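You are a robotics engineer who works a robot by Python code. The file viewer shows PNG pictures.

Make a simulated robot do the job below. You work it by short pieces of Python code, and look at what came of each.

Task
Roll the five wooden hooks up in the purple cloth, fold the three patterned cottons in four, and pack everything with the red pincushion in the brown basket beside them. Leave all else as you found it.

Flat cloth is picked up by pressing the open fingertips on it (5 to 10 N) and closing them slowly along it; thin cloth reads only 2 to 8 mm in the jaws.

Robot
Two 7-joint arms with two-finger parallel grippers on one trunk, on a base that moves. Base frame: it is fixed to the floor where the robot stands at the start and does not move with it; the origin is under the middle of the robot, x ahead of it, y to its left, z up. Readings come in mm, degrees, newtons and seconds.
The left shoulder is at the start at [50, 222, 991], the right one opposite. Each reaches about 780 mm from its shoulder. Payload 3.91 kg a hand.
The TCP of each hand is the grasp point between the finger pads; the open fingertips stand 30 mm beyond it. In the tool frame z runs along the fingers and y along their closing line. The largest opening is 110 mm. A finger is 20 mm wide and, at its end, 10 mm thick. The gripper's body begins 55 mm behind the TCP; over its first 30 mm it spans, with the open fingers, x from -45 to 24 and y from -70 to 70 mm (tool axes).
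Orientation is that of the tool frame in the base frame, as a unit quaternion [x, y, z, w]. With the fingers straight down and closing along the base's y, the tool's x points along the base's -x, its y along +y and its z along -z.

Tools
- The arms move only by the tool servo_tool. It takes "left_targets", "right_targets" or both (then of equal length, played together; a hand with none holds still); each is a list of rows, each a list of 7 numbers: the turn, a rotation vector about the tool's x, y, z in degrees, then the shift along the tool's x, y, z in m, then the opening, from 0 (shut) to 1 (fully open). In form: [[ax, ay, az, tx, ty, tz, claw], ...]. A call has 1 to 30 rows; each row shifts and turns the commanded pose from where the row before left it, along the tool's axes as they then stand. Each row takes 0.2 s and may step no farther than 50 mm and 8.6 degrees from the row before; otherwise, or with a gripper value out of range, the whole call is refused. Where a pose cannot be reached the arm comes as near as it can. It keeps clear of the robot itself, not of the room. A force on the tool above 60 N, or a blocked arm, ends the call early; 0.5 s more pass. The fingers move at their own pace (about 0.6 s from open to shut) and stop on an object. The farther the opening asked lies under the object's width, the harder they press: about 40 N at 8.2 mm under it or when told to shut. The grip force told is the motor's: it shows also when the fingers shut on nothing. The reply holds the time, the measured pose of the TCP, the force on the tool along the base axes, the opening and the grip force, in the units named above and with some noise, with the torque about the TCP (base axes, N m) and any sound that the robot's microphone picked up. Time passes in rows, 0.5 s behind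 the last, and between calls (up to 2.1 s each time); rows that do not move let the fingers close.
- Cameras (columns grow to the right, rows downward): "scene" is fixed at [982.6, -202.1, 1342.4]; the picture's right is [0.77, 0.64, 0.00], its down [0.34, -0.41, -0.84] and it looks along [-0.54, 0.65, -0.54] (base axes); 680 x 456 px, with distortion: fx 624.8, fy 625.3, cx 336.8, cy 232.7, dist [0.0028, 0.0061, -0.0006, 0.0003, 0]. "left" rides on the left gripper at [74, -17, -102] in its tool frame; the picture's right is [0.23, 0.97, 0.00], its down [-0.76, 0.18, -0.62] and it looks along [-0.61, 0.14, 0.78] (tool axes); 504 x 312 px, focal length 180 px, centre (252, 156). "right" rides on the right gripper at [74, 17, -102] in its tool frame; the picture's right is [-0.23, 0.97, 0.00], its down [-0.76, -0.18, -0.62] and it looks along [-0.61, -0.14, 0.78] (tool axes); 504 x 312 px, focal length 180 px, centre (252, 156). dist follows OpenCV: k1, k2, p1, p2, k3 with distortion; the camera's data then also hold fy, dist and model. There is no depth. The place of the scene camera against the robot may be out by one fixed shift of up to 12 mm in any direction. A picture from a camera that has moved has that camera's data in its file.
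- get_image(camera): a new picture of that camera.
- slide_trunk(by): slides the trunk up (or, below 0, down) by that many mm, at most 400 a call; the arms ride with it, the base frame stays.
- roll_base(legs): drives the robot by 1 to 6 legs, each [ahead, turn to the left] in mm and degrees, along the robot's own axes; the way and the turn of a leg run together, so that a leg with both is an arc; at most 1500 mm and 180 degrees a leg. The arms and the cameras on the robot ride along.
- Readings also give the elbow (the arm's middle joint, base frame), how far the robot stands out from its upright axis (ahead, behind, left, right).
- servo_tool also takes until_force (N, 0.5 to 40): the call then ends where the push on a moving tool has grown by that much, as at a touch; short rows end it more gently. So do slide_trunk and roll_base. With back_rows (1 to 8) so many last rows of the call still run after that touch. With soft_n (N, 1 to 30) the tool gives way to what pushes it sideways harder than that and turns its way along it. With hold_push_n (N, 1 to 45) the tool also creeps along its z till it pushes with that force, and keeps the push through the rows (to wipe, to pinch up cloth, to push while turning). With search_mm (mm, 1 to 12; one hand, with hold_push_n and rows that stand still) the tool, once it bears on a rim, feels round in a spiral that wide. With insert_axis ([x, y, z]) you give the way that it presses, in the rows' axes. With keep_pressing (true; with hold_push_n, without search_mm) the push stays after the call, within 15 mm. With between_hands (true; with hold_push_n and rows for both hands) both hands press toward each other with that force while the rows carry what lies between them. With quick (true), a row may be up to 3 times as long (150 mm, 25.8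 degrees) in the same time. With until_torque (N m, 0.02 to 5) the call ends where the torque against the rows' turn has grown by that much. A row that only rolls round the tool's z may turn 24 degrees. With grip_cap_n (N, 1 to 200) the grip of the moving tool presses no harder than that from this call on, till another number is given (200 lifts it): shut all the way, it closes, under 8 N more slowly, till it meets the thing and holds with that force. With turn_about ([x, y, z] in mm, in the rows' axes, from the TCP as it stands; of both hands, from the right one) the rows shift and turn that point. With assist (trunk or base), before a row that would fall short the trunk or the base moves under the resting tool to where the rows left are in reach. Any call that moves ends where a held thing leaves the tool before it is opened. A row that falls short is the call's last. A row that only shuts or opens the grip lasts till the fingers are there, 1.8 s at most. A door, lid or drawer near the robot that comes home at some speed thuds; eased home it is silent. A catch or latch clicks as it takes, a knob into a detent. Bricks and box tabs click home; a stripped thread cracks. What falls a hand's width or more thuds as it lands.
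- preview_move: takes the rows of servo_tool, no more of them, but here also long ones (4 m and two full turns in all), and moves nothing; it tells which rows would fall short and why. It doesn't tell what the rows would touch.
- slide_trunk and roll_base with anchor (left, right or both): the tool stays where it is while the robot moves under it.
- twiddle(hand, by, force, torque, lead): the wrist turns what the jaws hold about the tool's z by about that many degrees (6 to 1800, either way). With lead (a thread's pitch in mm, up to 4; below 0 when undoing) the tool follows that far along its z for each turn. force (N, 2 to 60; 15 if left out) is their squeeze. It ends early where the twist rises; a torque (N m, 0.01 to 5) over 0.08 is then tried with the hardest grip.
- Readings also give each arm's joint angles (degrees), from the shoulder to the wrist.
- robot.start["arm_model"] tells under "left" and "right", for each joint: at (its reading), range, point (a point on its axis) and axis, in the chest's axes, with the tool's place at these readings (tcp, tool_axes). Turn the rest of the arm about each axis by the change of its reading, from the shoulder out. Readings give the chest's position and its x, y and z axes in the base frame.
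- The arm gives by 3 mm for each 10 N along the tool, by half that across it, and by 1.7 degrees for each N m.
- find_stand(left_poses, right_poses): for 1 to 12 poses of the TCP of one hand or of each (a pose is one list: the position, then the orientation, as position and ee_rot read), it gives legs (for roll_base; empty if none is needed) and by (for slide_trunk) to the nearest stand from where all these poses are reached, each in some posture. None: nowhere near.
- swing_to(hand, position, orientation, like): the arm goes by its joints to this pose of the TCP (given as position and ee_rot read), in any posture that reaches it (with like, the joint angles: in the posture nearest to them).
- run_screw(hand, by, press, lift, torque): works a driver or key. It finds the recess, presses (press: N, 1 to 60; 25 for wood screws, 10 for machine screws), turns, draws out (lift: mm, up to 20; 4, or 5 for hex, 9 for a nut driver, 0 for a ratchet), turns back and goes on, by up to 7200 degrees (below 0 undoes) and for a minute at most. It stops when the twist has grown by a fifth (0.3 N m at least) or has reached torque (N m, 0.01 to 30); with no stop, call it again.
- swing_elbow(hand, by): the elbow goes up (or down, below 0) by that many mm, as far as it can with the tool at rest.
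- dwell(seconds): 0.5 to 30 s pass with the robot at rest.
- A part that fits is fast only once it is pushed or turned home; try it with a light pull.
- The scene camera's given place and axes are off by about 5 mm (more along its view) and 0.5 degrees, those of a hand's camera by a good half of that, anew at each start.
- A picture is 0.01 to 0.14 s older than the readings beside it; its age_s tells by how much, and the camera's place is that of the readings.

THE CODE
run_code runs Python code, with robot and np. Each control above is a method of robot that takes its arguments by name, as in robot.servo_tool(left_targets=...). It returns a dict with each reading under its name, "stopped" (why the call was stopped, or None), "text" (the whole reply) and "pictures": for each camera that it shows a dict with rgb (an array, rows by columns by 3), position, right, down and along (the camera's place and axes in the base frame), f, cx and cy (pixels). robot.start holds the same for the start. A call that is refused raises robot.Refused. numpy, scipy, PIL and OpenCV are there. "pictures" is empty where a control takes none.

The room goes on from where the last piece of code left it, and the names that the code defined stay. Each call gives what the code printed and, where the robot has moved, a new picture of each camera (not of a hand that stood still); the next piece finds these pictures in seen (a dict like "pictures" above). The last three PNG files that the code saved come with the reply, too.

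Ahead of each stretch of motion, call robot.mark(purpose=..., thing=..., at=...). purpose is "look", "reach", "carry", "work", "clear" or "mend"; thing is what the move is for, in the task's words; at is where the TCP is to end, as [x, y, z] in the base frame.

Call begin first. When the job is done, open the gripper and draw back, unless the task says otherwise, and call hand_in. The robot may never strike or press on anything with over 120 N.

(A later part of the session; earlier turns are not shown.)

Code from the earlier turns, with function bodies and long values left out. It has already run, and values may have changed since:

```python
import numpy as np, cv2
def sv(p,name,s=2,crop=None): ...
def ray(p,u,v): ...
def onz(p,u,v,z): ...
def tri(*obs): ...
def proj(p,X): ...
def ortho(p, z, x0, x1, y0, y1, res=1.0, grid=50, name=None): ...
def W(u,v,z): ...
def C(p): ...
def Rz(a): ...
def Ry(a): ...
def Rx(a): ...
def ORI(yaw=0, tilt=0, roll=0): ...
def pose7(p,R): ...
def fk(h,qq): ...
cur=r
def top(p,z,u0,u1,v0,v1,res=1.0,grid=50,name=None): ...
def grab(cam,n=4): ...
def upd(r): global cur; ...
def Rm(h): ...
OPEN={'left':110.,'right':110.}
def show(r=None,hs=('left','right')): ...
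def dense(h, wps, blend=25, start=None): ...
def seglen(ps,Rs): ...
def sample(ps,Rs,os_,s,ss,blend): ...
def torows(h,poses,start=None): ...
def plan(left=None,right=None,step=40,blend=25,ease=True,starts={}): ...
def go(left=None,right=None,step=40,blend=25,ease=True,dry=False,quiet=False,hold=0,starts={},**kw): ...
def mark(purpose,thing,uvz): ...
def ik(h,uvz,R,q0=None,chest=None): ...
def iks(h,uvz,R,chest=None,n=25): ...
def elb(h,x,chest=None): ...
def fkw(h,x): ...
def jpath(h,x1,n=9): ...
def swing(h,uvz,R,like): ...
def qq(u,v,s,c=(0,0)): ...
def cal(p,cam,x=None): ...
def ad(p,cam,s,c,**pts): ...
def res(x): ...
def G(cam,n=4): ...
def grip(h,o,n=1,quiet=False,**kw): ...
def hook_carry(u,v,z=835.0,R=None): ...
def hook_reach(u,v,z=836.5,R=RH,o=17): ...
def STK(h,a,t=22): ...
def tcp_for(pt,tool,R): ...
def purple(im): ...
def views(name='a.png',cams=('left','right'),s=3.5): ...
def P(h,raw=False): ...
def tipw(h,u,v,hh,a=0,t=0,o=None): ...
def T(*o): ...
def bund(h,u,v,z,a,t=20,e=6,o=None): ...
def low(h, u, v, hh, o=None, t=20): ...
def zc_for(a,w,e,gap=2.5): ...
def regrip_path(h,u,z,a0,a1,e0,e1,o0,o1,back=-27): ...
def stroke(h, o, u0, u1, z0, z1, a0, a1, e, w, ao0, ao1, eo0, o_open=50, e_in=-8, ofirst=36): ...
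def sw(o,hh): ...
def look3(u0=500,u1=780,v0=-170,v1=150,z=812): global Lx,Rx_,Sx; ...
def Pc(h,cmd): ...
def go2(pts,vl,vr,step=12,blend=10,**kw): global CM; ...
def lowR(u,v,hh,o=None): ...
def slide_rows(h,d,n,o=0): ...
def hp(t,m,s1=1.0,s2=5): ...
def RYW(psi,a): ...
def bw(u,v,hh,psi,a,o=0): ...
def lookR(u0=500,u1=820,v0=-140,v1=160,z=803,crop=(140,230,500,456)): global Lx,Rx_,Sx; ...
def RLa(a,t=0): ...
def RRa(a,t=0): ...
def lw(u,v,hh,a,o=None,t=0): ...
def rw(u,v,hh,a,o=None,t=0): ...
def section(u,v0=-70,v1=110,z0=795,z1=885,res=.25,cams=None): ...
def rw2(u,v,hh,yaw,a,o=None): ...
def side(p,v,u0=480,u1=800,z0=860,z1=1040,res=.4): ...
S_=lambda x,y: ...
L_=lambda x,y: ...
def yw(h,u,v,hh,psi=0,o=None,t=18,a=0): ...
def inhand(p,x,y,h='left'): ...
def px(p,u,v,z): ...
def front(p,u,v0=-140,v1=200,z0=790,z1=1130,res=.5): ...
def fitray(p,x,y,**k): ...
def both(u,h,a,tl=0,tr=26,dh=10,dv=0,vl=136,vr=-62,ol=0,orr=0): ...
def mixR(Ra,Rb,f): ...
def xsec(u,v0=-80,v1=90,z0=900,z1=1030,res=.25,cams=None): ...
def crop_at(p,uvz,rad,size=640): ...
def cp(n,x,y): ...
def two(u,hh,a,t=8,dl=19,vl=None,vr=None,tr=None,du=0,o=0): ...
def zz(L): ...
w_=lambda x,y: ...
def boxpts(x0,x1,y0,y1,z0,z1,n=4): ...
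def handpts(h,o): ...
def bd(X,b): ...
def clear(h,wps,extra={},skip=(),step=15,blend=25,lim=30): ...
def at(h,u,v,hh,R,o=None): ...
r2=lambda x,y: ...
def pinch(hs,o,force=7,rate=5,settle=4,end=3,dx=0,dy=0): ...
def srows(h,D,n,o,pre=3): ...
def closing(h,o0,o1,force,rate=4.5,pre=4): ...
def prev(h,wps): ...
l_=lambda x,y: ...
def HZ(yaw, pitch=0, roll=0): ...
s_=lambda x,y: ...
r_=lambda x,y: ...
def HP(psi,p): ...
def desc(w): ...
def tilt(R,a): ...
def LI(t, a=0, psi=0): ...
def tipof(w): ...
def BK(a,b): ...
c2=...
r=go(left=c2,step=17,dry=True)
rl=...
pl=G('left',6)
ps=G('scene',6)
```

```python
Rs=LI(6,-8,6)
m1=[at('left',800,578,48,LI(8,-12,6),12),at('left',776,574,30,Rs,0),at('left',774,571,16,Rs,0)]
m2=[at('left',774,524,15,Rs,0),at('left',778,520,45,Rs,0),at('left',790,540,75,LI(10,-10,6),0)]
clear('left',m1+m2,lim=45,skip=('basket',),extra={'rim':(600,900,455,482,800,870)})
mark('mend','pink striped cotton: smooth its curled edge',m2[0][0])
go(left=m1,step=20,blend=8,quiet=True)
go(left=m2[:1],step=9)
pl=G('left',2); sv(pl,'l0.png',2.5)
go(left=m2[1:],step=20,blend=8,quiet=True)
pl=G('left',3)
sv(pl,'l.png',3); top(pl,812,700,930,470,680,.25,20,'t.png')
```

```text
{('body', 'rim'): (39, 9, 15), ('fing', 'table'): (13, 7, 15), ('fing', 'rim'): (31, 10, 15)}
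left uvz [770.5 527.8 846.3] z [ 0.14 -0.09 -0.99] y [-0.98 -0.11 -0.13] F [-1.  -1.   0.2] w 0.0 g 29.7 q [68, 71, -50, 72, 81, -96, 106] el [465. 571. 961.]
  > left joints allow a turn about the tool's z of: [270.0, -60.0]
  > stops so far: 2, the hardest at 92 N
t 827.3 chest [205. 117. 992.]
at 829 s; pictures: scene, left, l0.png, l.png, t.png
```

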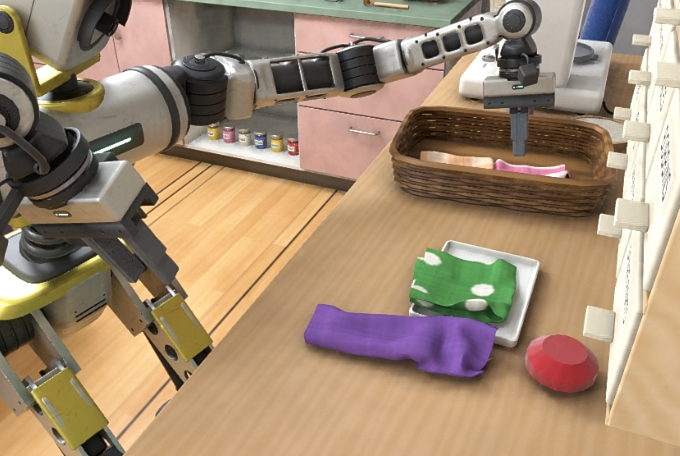

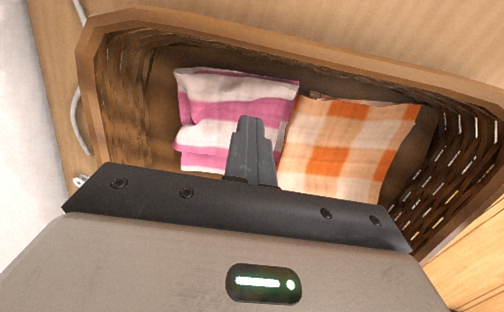

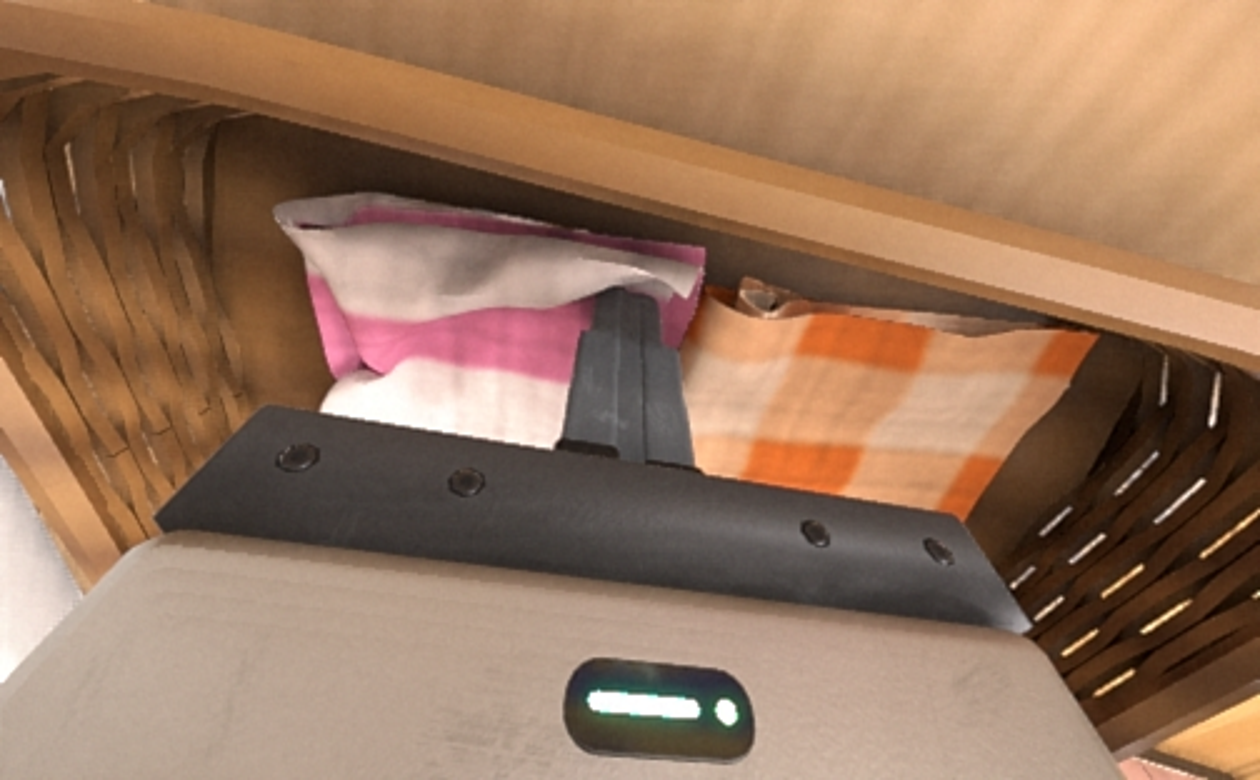

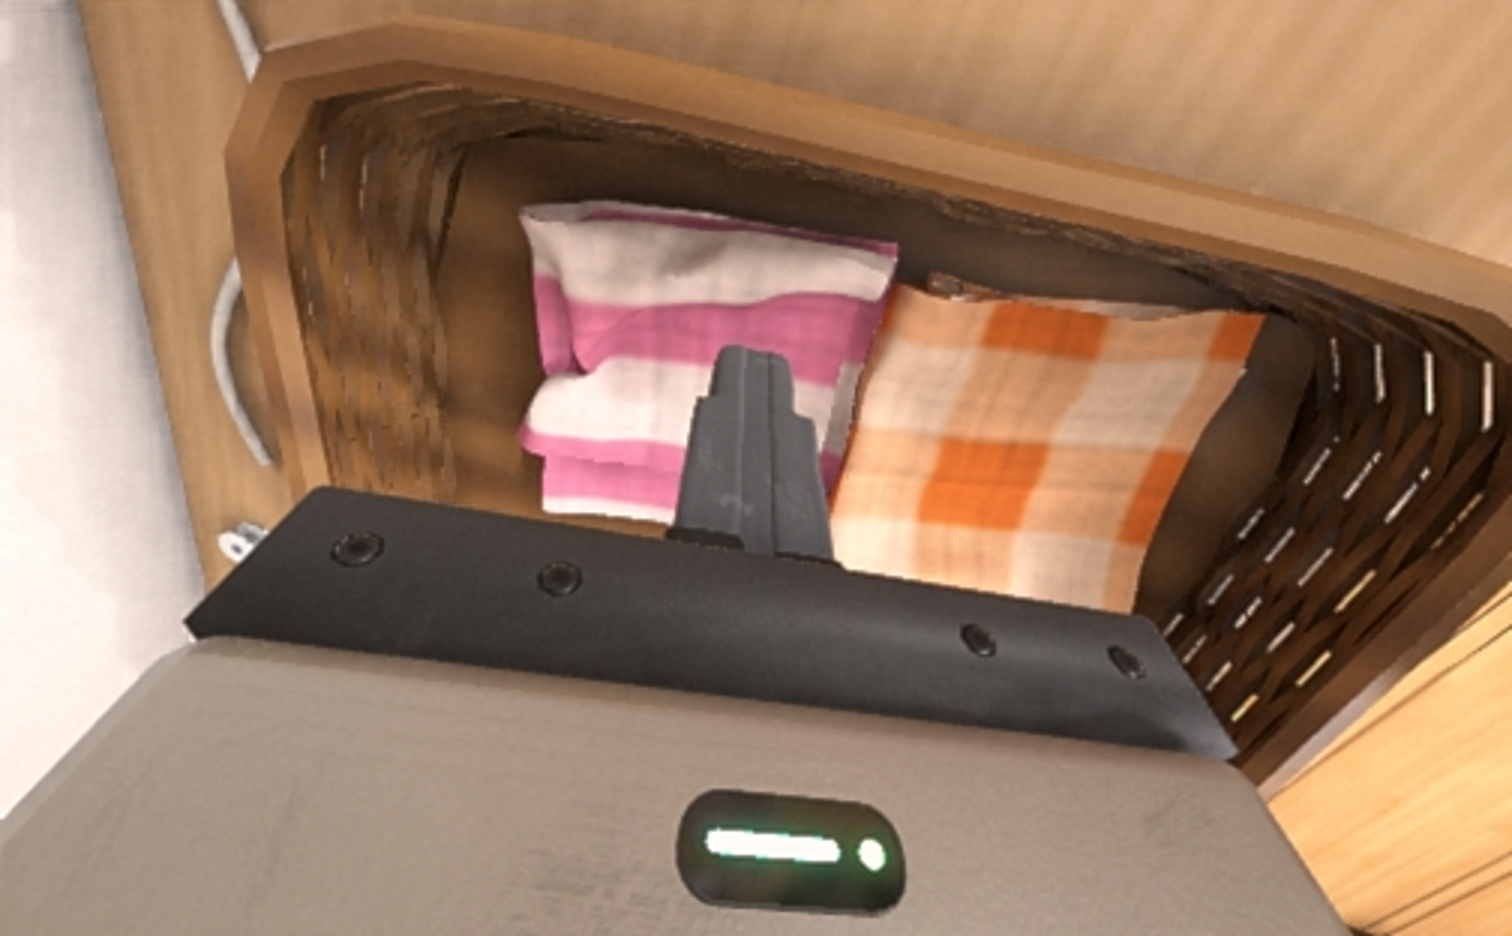

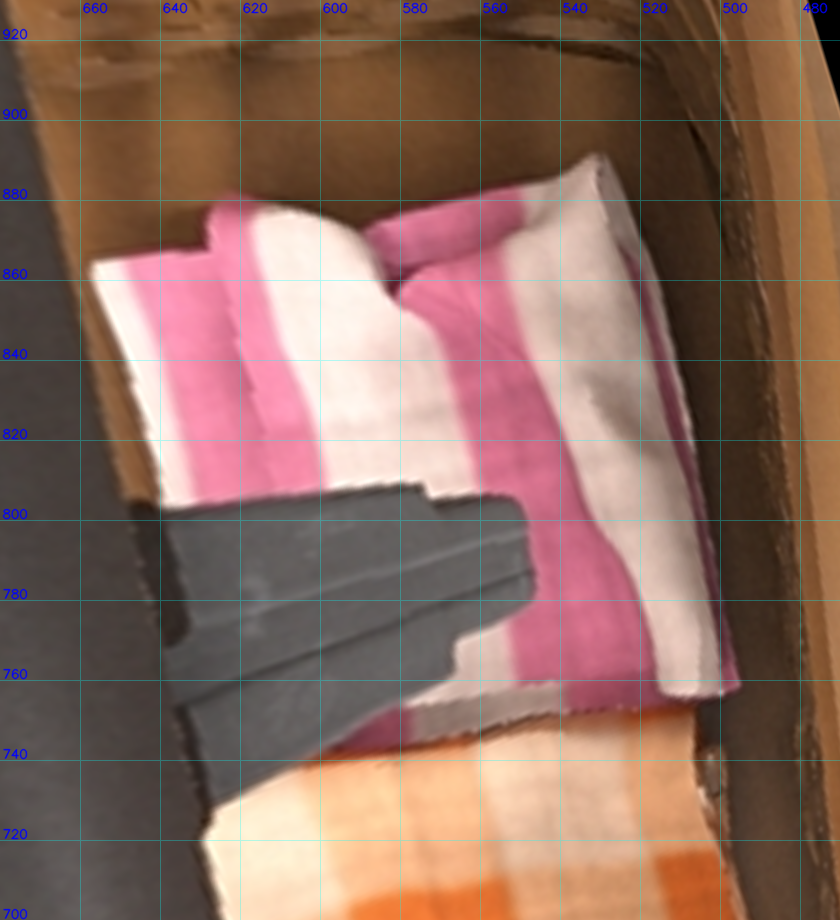

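```python
h1=[at('left',795,505,112,LI(12,-8,4),20),at('left',812,330,112,LI(12,-4,0),46),at('left',820,240,62,LI(12,0,0),46)]
clear('left',h1,lim=45)
r=go(left=h1,step=38,dry=True)
if 'short' not in r['text']:
    mark('reach','green dotted cotton, at its crease',h1[-1][0])
    go(left=h1,step=38)
    pl=G('left',3); ps=G('scene',3)
    sv(ps,'s.png',7,(400,200,570,360)); sv(pl,'l.png',3); top(pl,810,680,900,130,340,.25,20,'t.png')
```

```text
{('wrist', 'cabinet'): (35, 22, 23), ('fing', 'basket'): (8, 0, 23)}
10 rows: every row is in reach
left uvz [820.8 245.9 891.9] z [ 0.01 -0.21 -0.98] y [-1.   -0.01 -0.  ] F [-0.5 -0.7  1.5] w 45.9 g 0.2 q [84, 34, -58, 60, 80, -105, 127] el [583. 417. 976.]
  > left joints allow a turn about the tool's z of: [290.0, -50.0]
  > stops so far: 2, the hardest at 92 N
t 831.1 chest [205. 117. 992.]
at 831 s; pictures: scene, left, s.png, l.png, t.png
```

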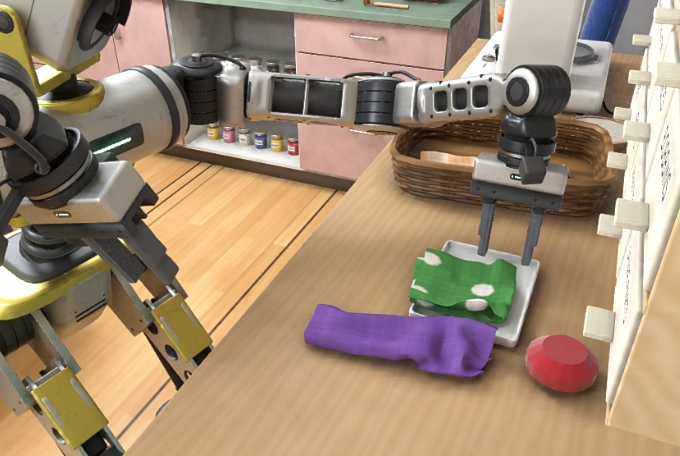

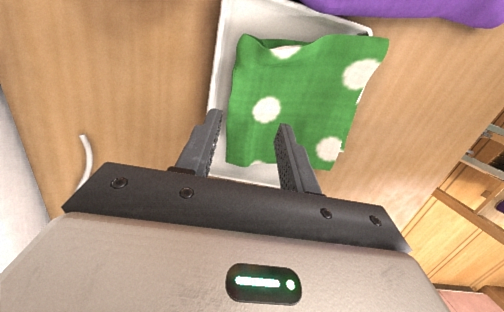

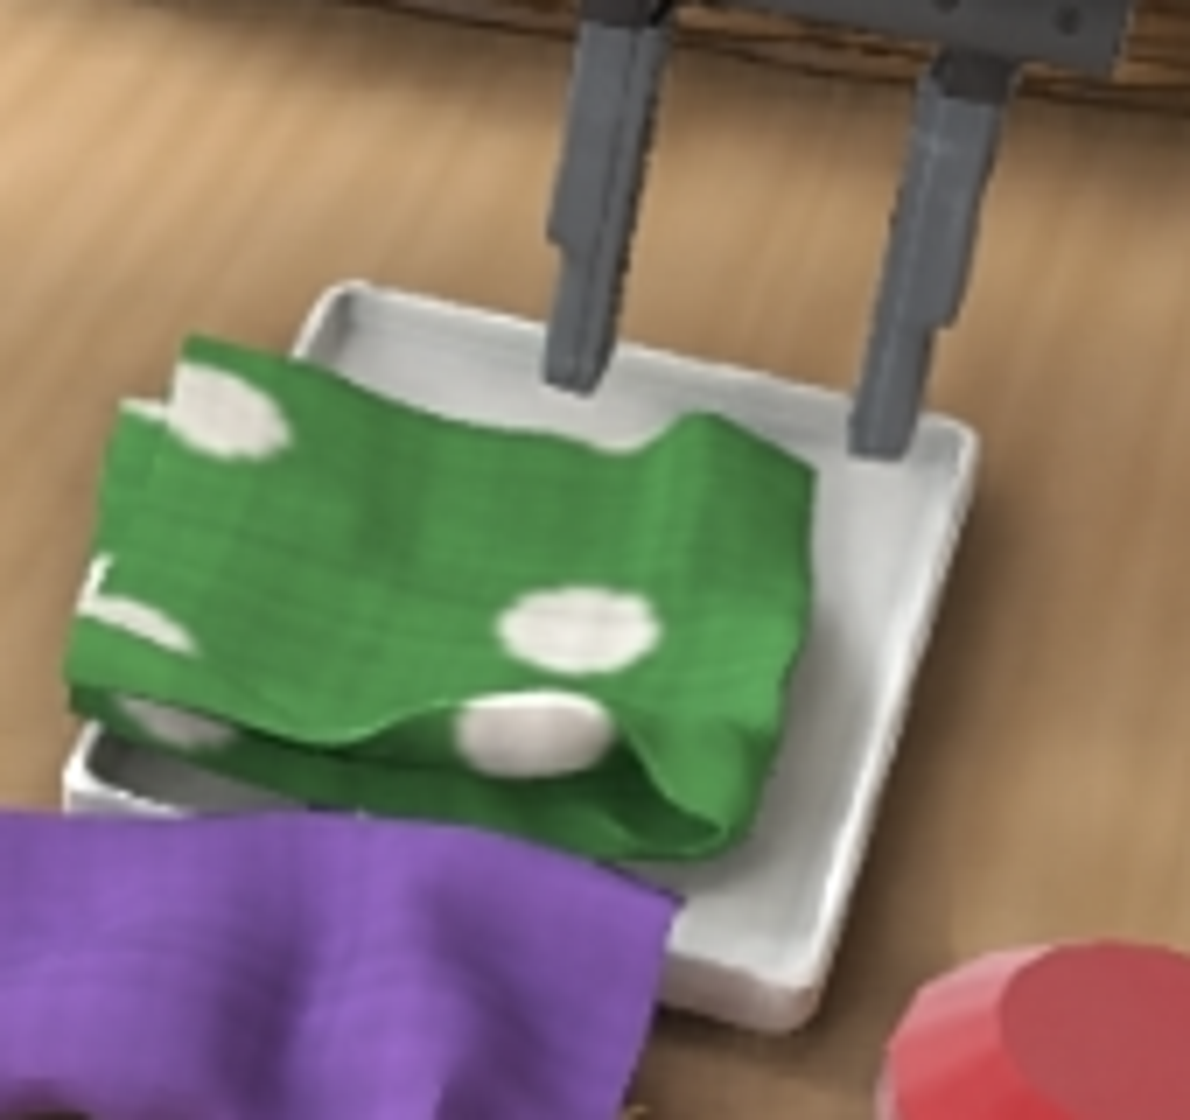

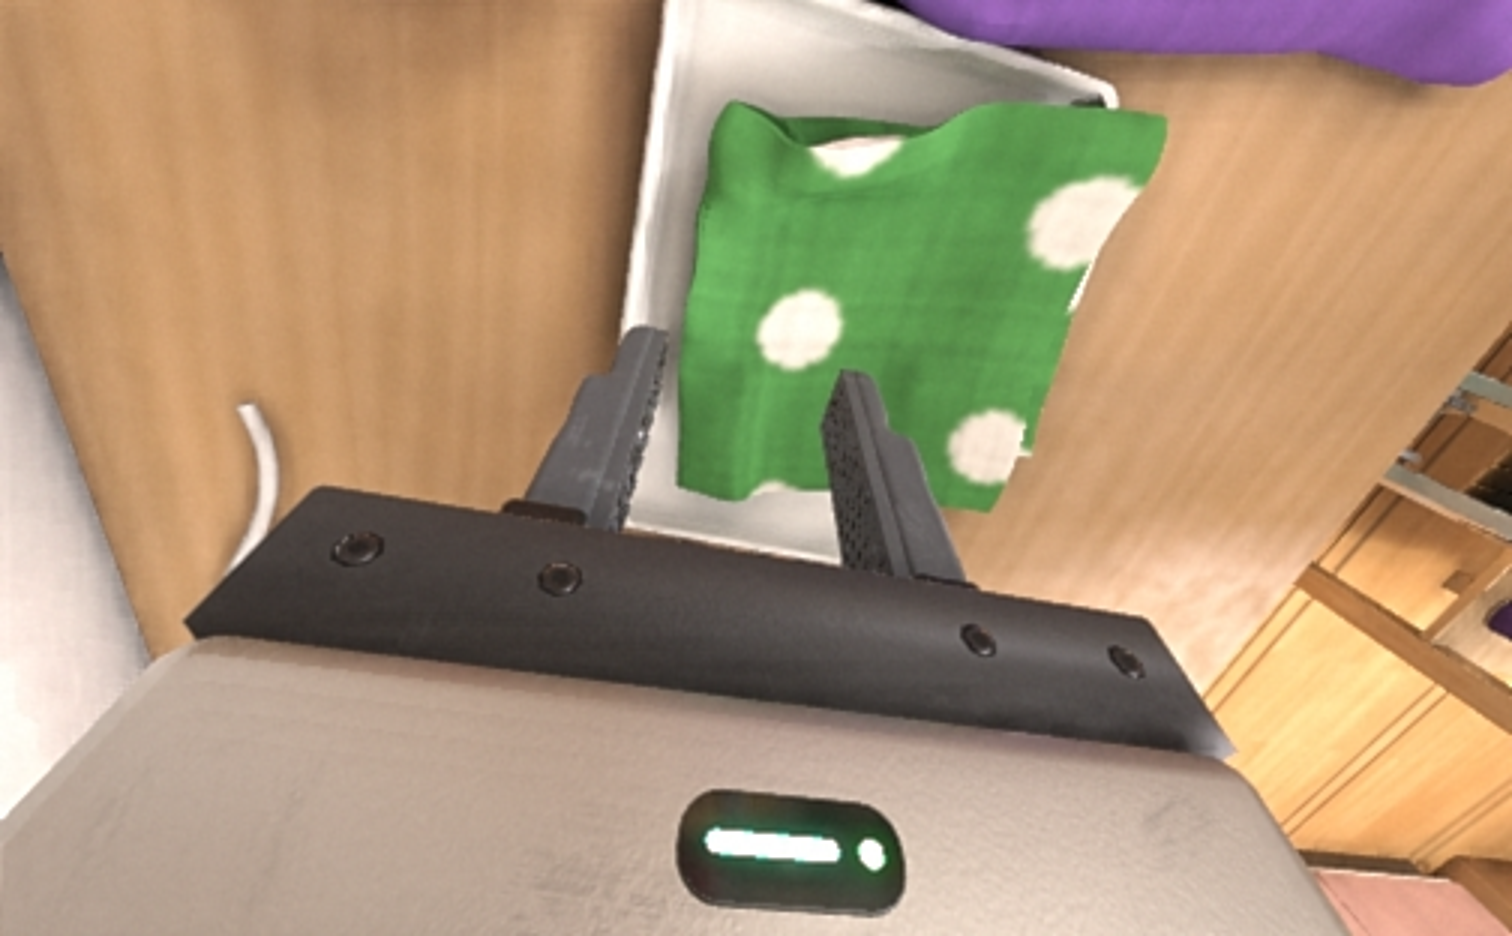

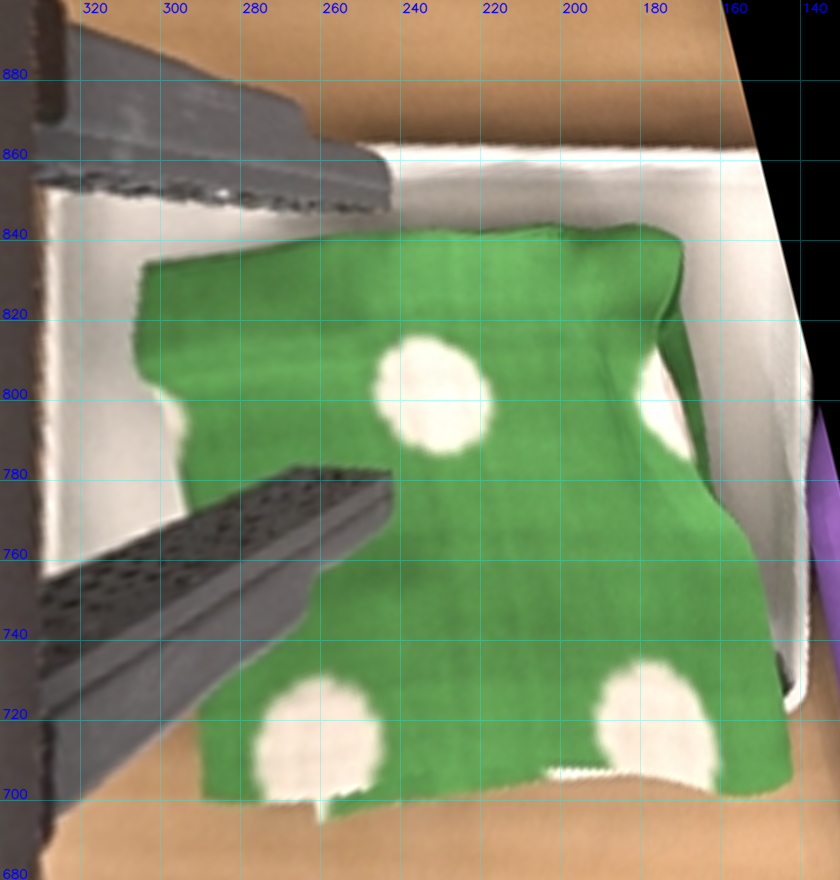

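```python
w=[at('left',824,235,35,LI(12,0,0),40),at('left',824.5,234,13,LI(12,0,0),39)]
mark('reach','green dotted cotton, at its crease',w[-1][0])
go(left=w,step=16,blend=5)
mark('work','green dotted cotton: pinch its crease',w[-1][0]+np.array([-12,0,-6]))
os_=np.linspace(39,14,7)[1:]; dy=(39-14)/6/2/1000
rows=[[0,0,0,0,0,0,39/110]]*5+[[0,0,0,0,dy,0,float(o)/110] for o in os_]
r=upd(robot.servo_tool(left_targets=rows,hold_push_n=6)); OPEN['left']=14; show(r,('left',))
pl=G('left',2); ps=G('scene',3)
sv(ps,'s.png',7,(400,200,570,360)); sv(pl,'l.png',4,(130,0,450,220))
```

```text
left uvz [823.7 240.7 842.8] z [ 0.   -0.2  -0.98] y [-1.  0. -0.] F [-0.6 -1.8  0. ] w 38.9 g 0.0 q [79, 34, -58, 60, 78, -100, 126] el [581. 417. 952.]
  > left joints allow a turn about the tool's z of: [290.0, -50.0]
  > stops so far: 2, the hardest at 92 N
t 832.4 chest [205. 117. 992.]
left uvz [812.6 238.2 838.3] z [ 0.01 -0.21 -0.98] y [-1.    0.   -0.01] F [ 0.6 -1.5  6.5] w 14.0 g 1.6 q [77, 35, -58, 66, 79, -100, 128] el [577. 426. 945.]
  > left joints allow a turn about the tool's z of: [300.0, -40.0]
  > stops so far: 2, the hardest at 92 N
t 835.1 chest [205. 117. 992.]
at 835 s; pictures: scene, left, s.png, l.png
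```

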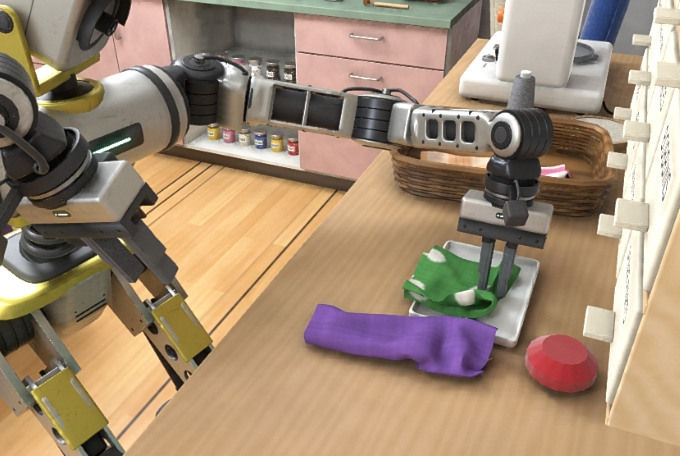

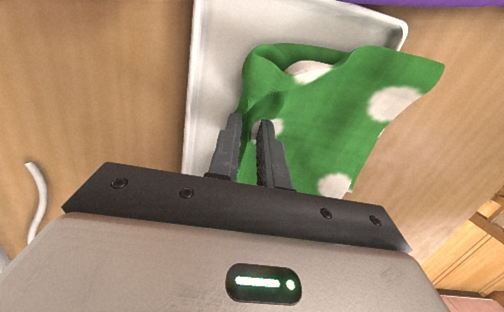

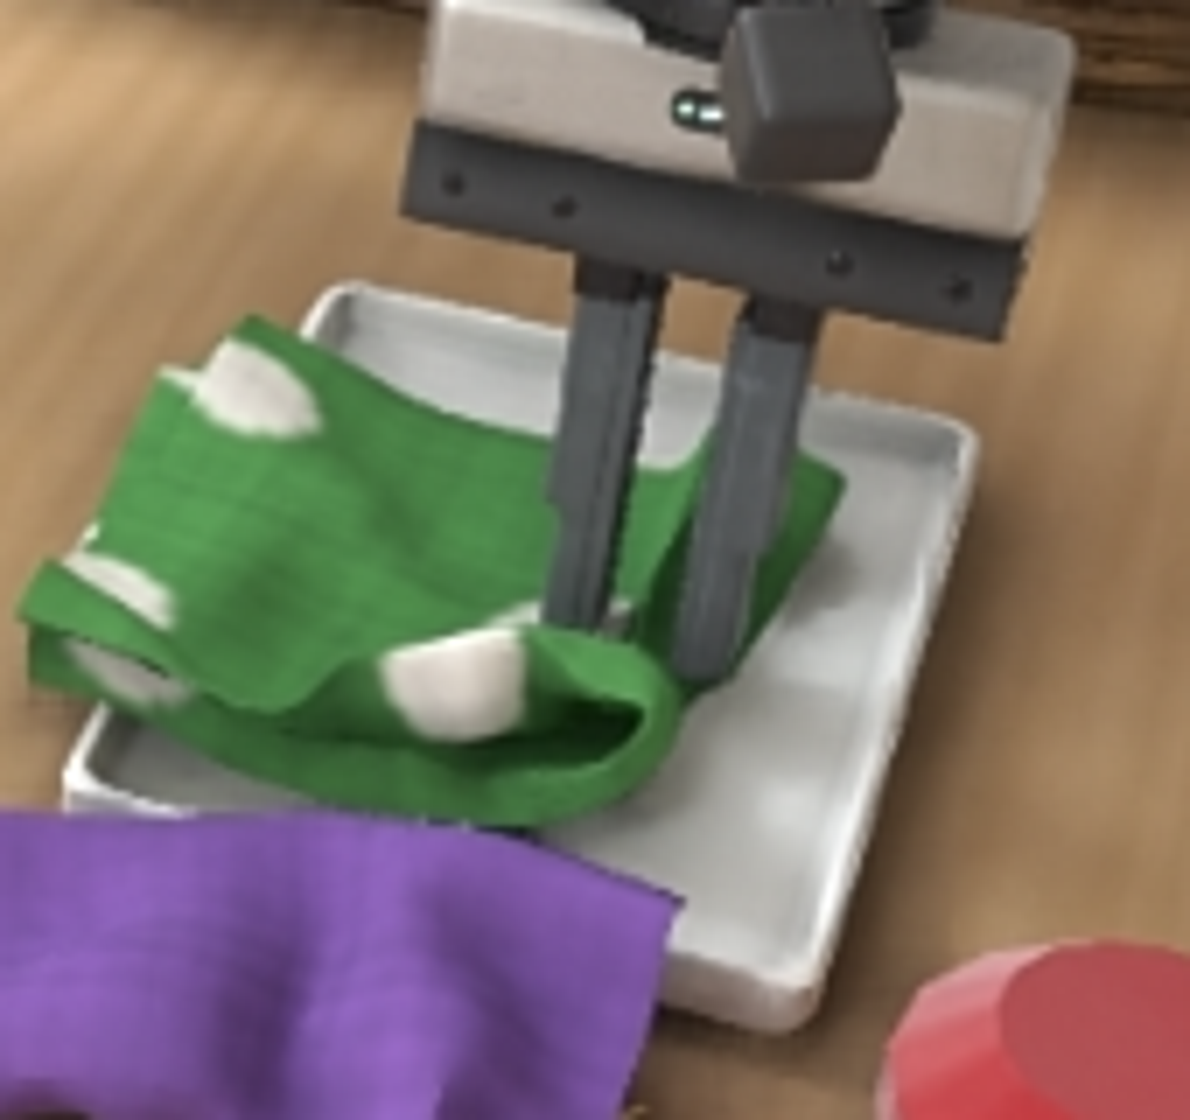

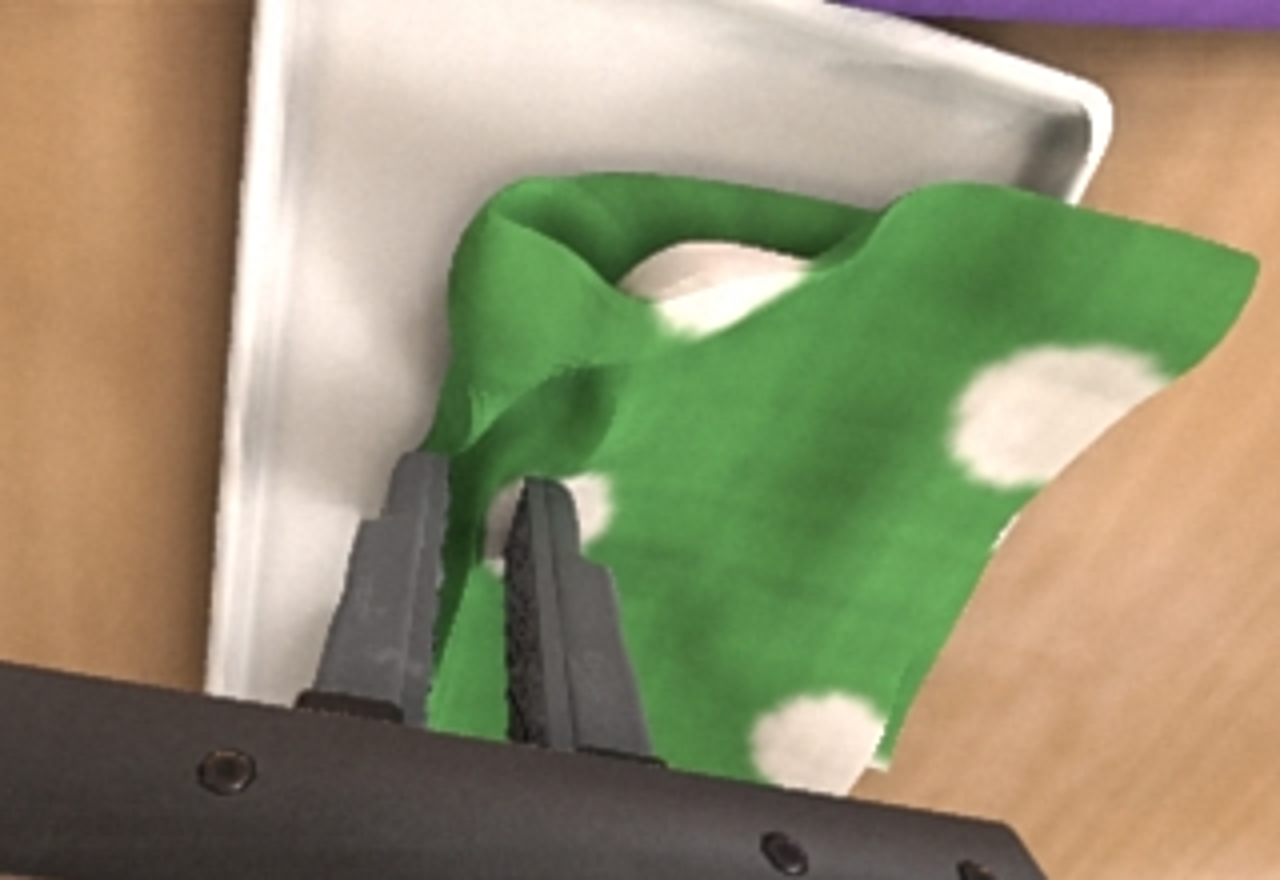

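```python
r=upd(robot.servo_tool(left_targets=[[0,0,0,0,0,0,0.0]]*3,hold_push_n=6)); OPEN['left']=0; show(r,('left',))
if cur['left_grip_width']>1.5:
    w=[at('left',809,234,36,LI(12,0,0),0),at('left',788,236,76,LI(12,0,0),0)]
    mark('carry','green dotted cotton, folded in four, to the brown basket',w[-1][0])
    go(left=w,step=18)
pl=G('left',2); ps=G('scene',3)
sv(ps,'s.png',6,(390,170,570,350)); sv(pl,'l.png',4,(130,0,450,220))
```

```text
left uvz [811.7 238.5 838.4] z [ 0.01 -0.21 -0.98] y [-1.    0.   -0.01] F [-0.7 -1.   7.3] w 1.7 g 39.6 q [77, 36, -57, 66, 79, -100, 128] el [576. 427. 944.]
  > left joints allow a turn about the tool's z of: [300.0, -40.0]
  > stops so far: 2, the hardest at 92 N
t 836.6 chest [204. 117. 992.]
left uvz [788.1 243.1 904. ] z [-0.01 -0.2  -0.98] y [-1.   -0.    0.01] F [-2.2 -0.8 -2.2] w 1.7 g 39.8 q [84, 38, -59, 71, 85, -107, 134] el [575. 439. 977.]
  > left joints allow a turn about the tool's z of: [300.0, -40.0]
  > stops so far: 2, the hardest at 92 N
t 838.2 chest [205. 117. 991.]
at 838 s; pictures: scene, left, s.png, l.png
```

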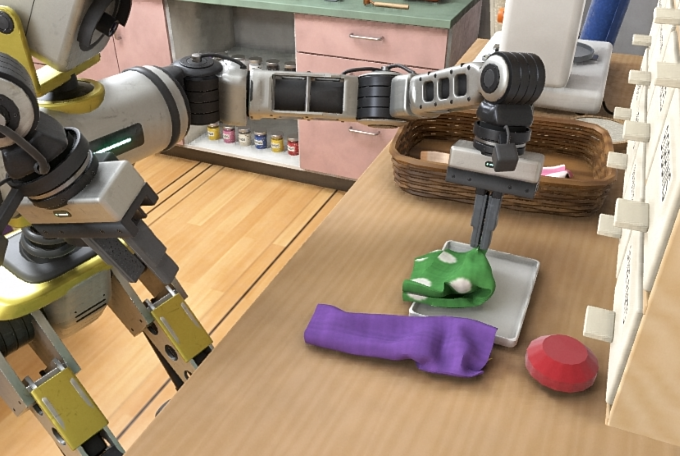

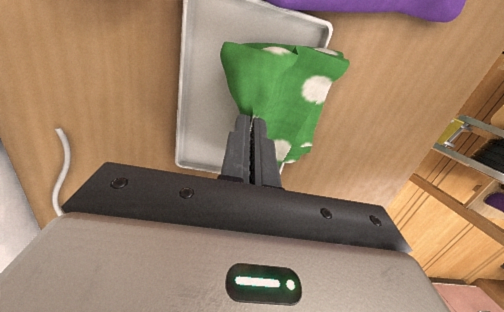

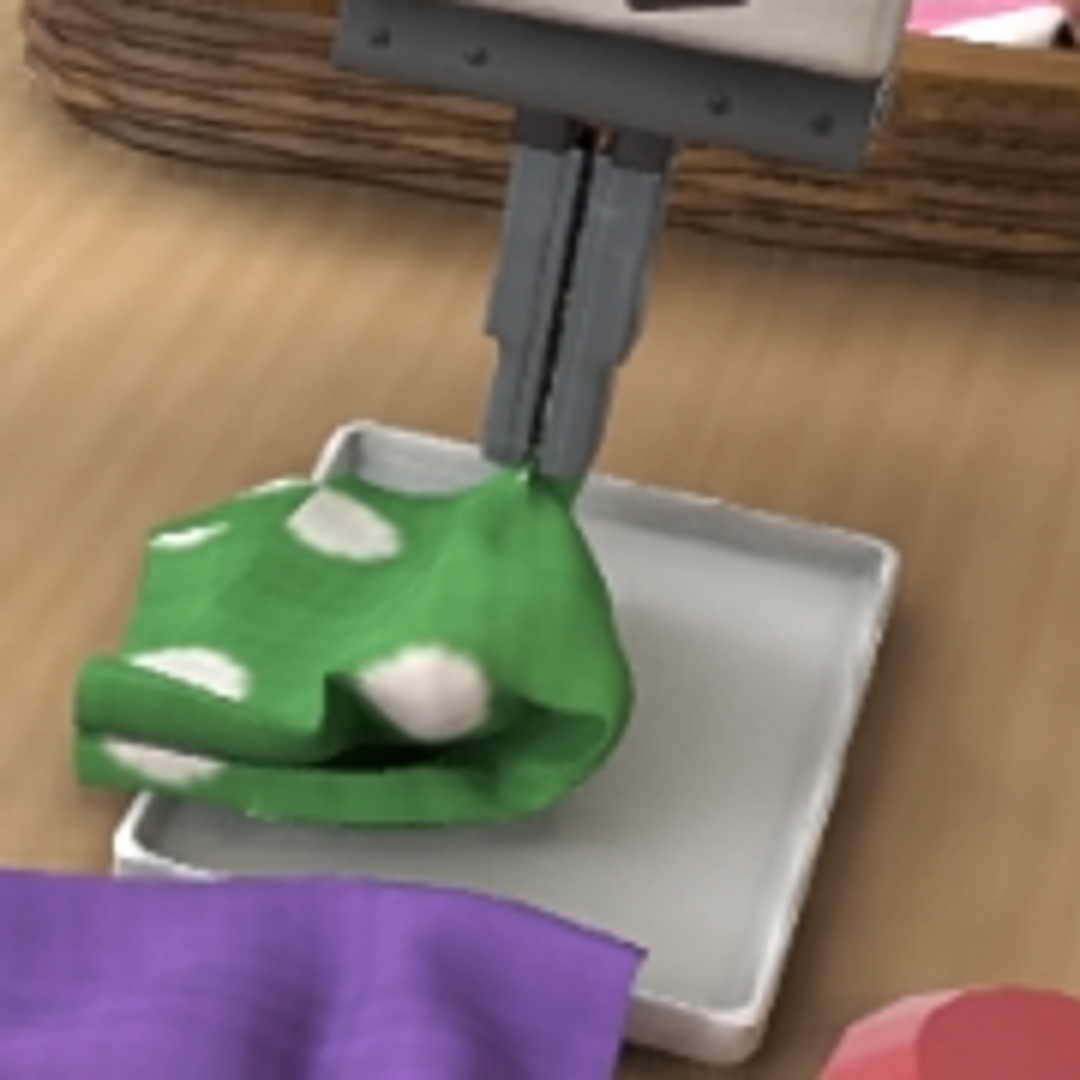

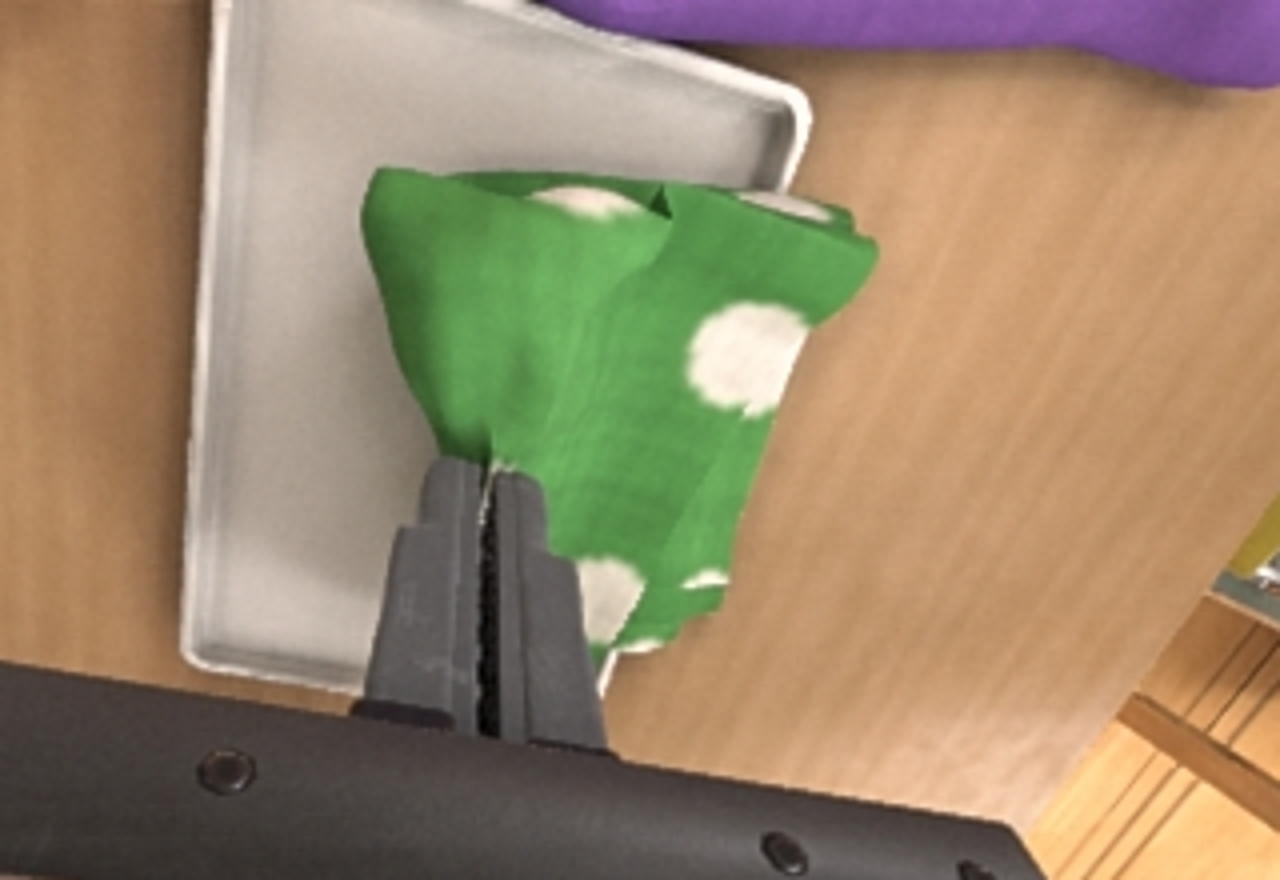

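```python
w=[at('left',811,234,40,LI(12,0,0),0),at('left',815,234,13,LI(12,0,0),0)]
mark('mend','green dotted cotton: only its outer layer was caught, set it back',w[-1][0])
go(left=w,step=16,quiet=True)
pl=G('left',1); sv(pl,'l0.png',4,(130,0,450,220))
w=[at('left',821,234,12,LI(12,0,0),20),at('left',823,234,14,LI(12,0,0),34),at('left',820,234,40,LI(12,0,0),50)]
go(left=w,step=7,blend=0)
pl=G('left',2); ps=G('scene',3)
sv(ps,'s.png',6,(390,170,570,350)); top(pl,812,680,900,130,340,.25,20,'t.png')
```

```text
left uvz [819.7 240.1 870.7] z [ 0.   -0.21 -0.98] y [-1.  0. -0.] F [-0.  -0.8  1.3] w 50.7 g 0.1 q [82, 34, -60, 61, 81, -102, 127] el [583. 418. 968.]
  > left joints allow a turn about the tool's z of: [300.0, -40.0]
  > stops so far: 2, the hardest at 92 N
t 841.5 chest [205. 117. 991.]
at 842 s; pictures: scene, left, l0.png, s.png, t.png
```

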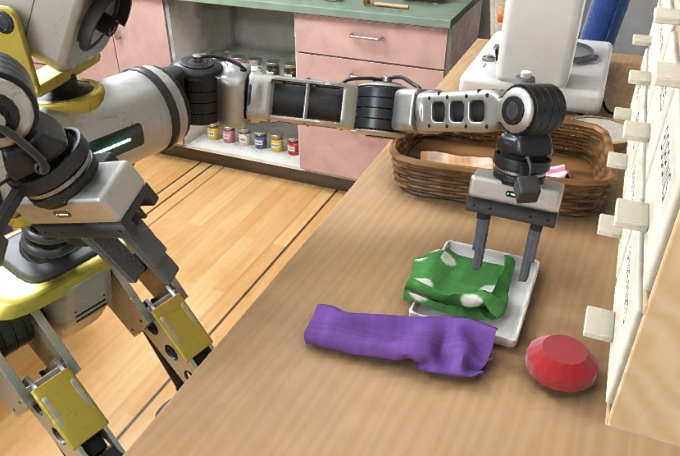

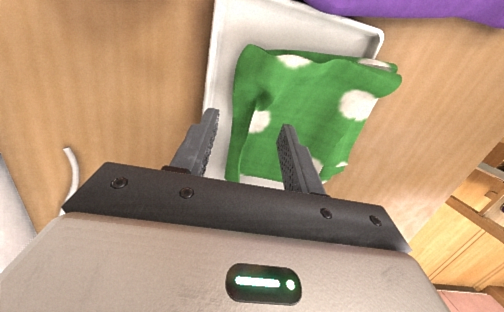

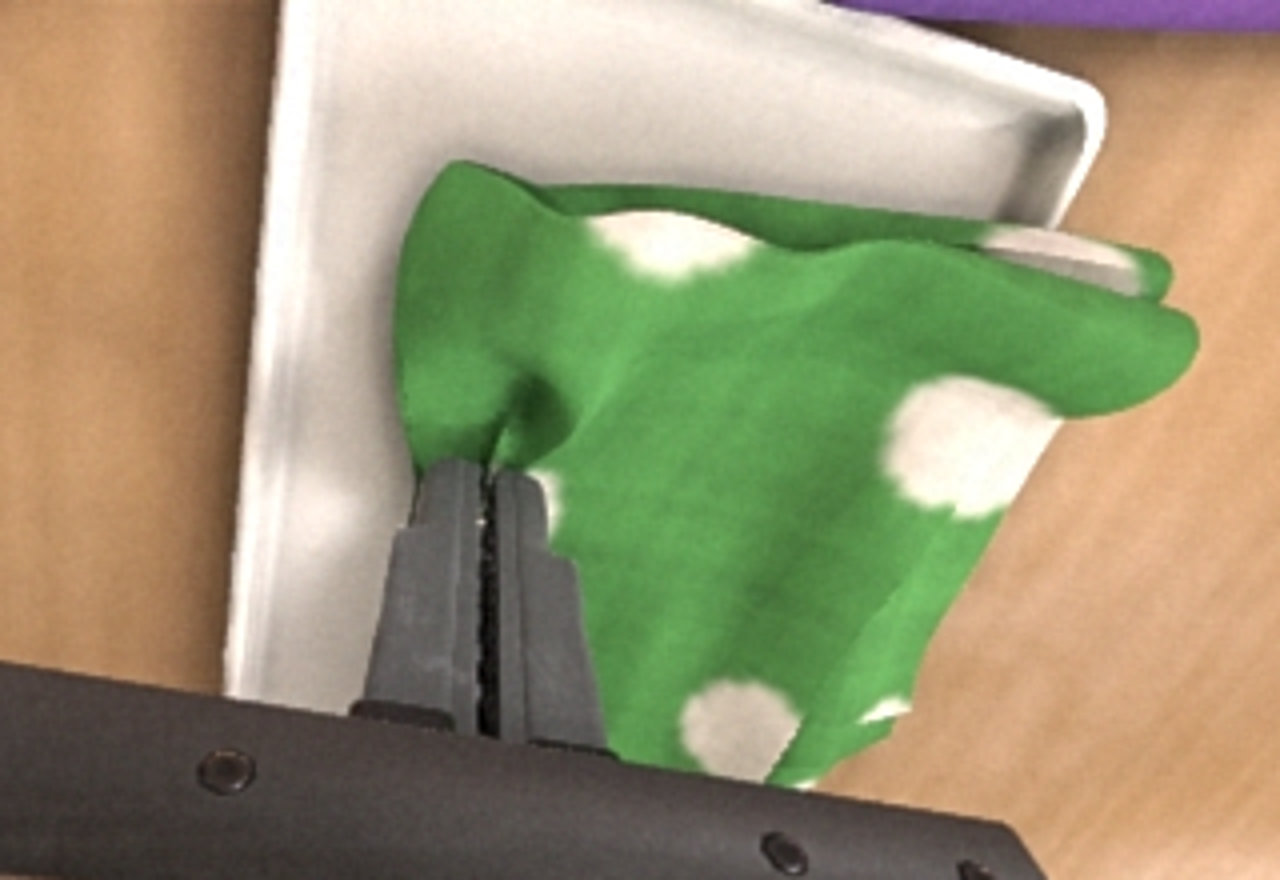

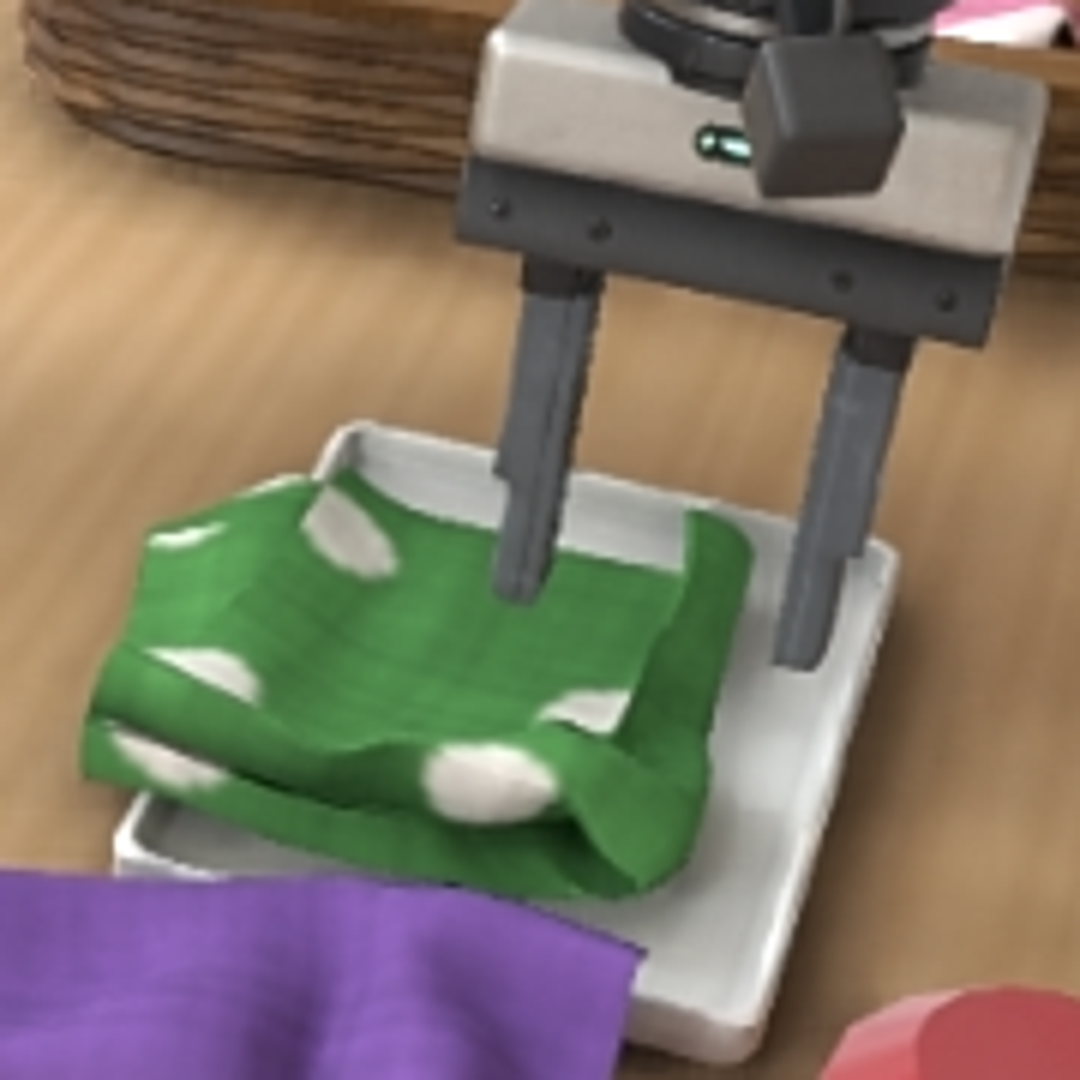

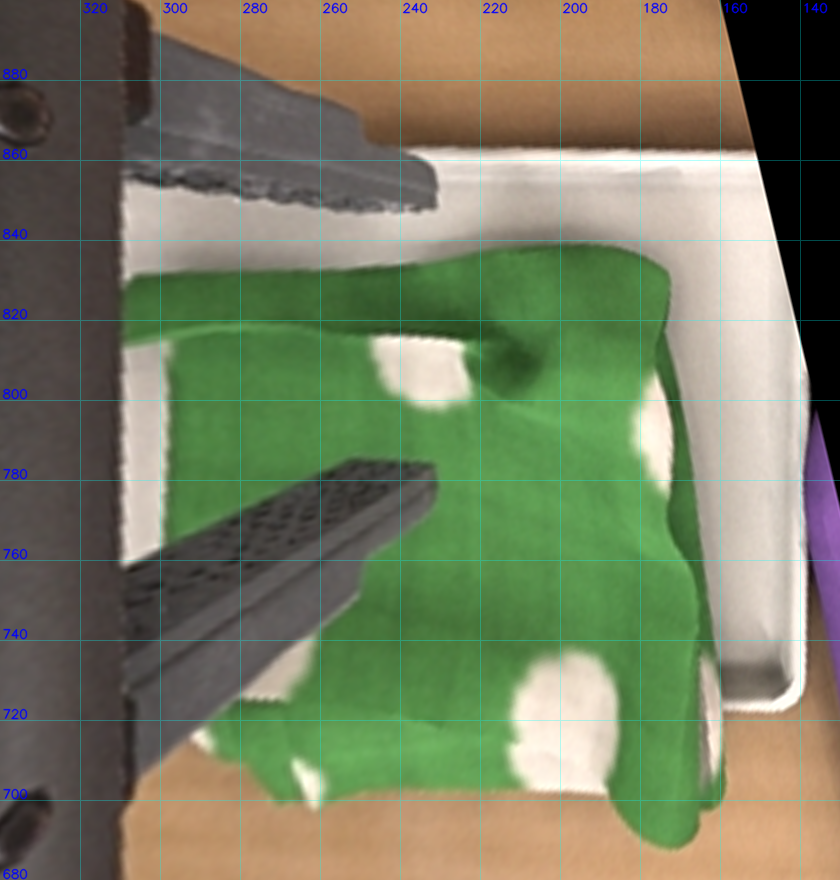

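```python
w=[at('left',811,236,28,LI(16,2,0),64),at('left',810,236,13,LI(16,2,0),64)]
mark('mend','green dotted cotton: pinch its crease again, deeper',w[-1][0])
go(left=w,step=14,blend=5,quiet=True)
closing('left',64,22,7,pre=5)
pl=G('left',2); ps=G('scene',3)
sv(ps,'s.png',6,(390,170,570,350)); sv(pl,'l.png',4,(130,0,450,220))
```

```text
left uvz [810.5 241.7 837.8] z [-0.04 -0.28 -0.96] y [-1.   -0.    0.04] F [-2.4 -0.8  8.7] w 21.3 g 1.1 q [77, 36, -57, 64, 84, -99, 127] el [575. 431. 944.]
  > left joints allow a turn about the tool's z of: [290.0, -40.0]
  > stops so far: 2, the hardest at 92 N
t 848.2 chest [204. 117. 991.]
at 848 s; pictures: scene, left, s.png, l.png
```

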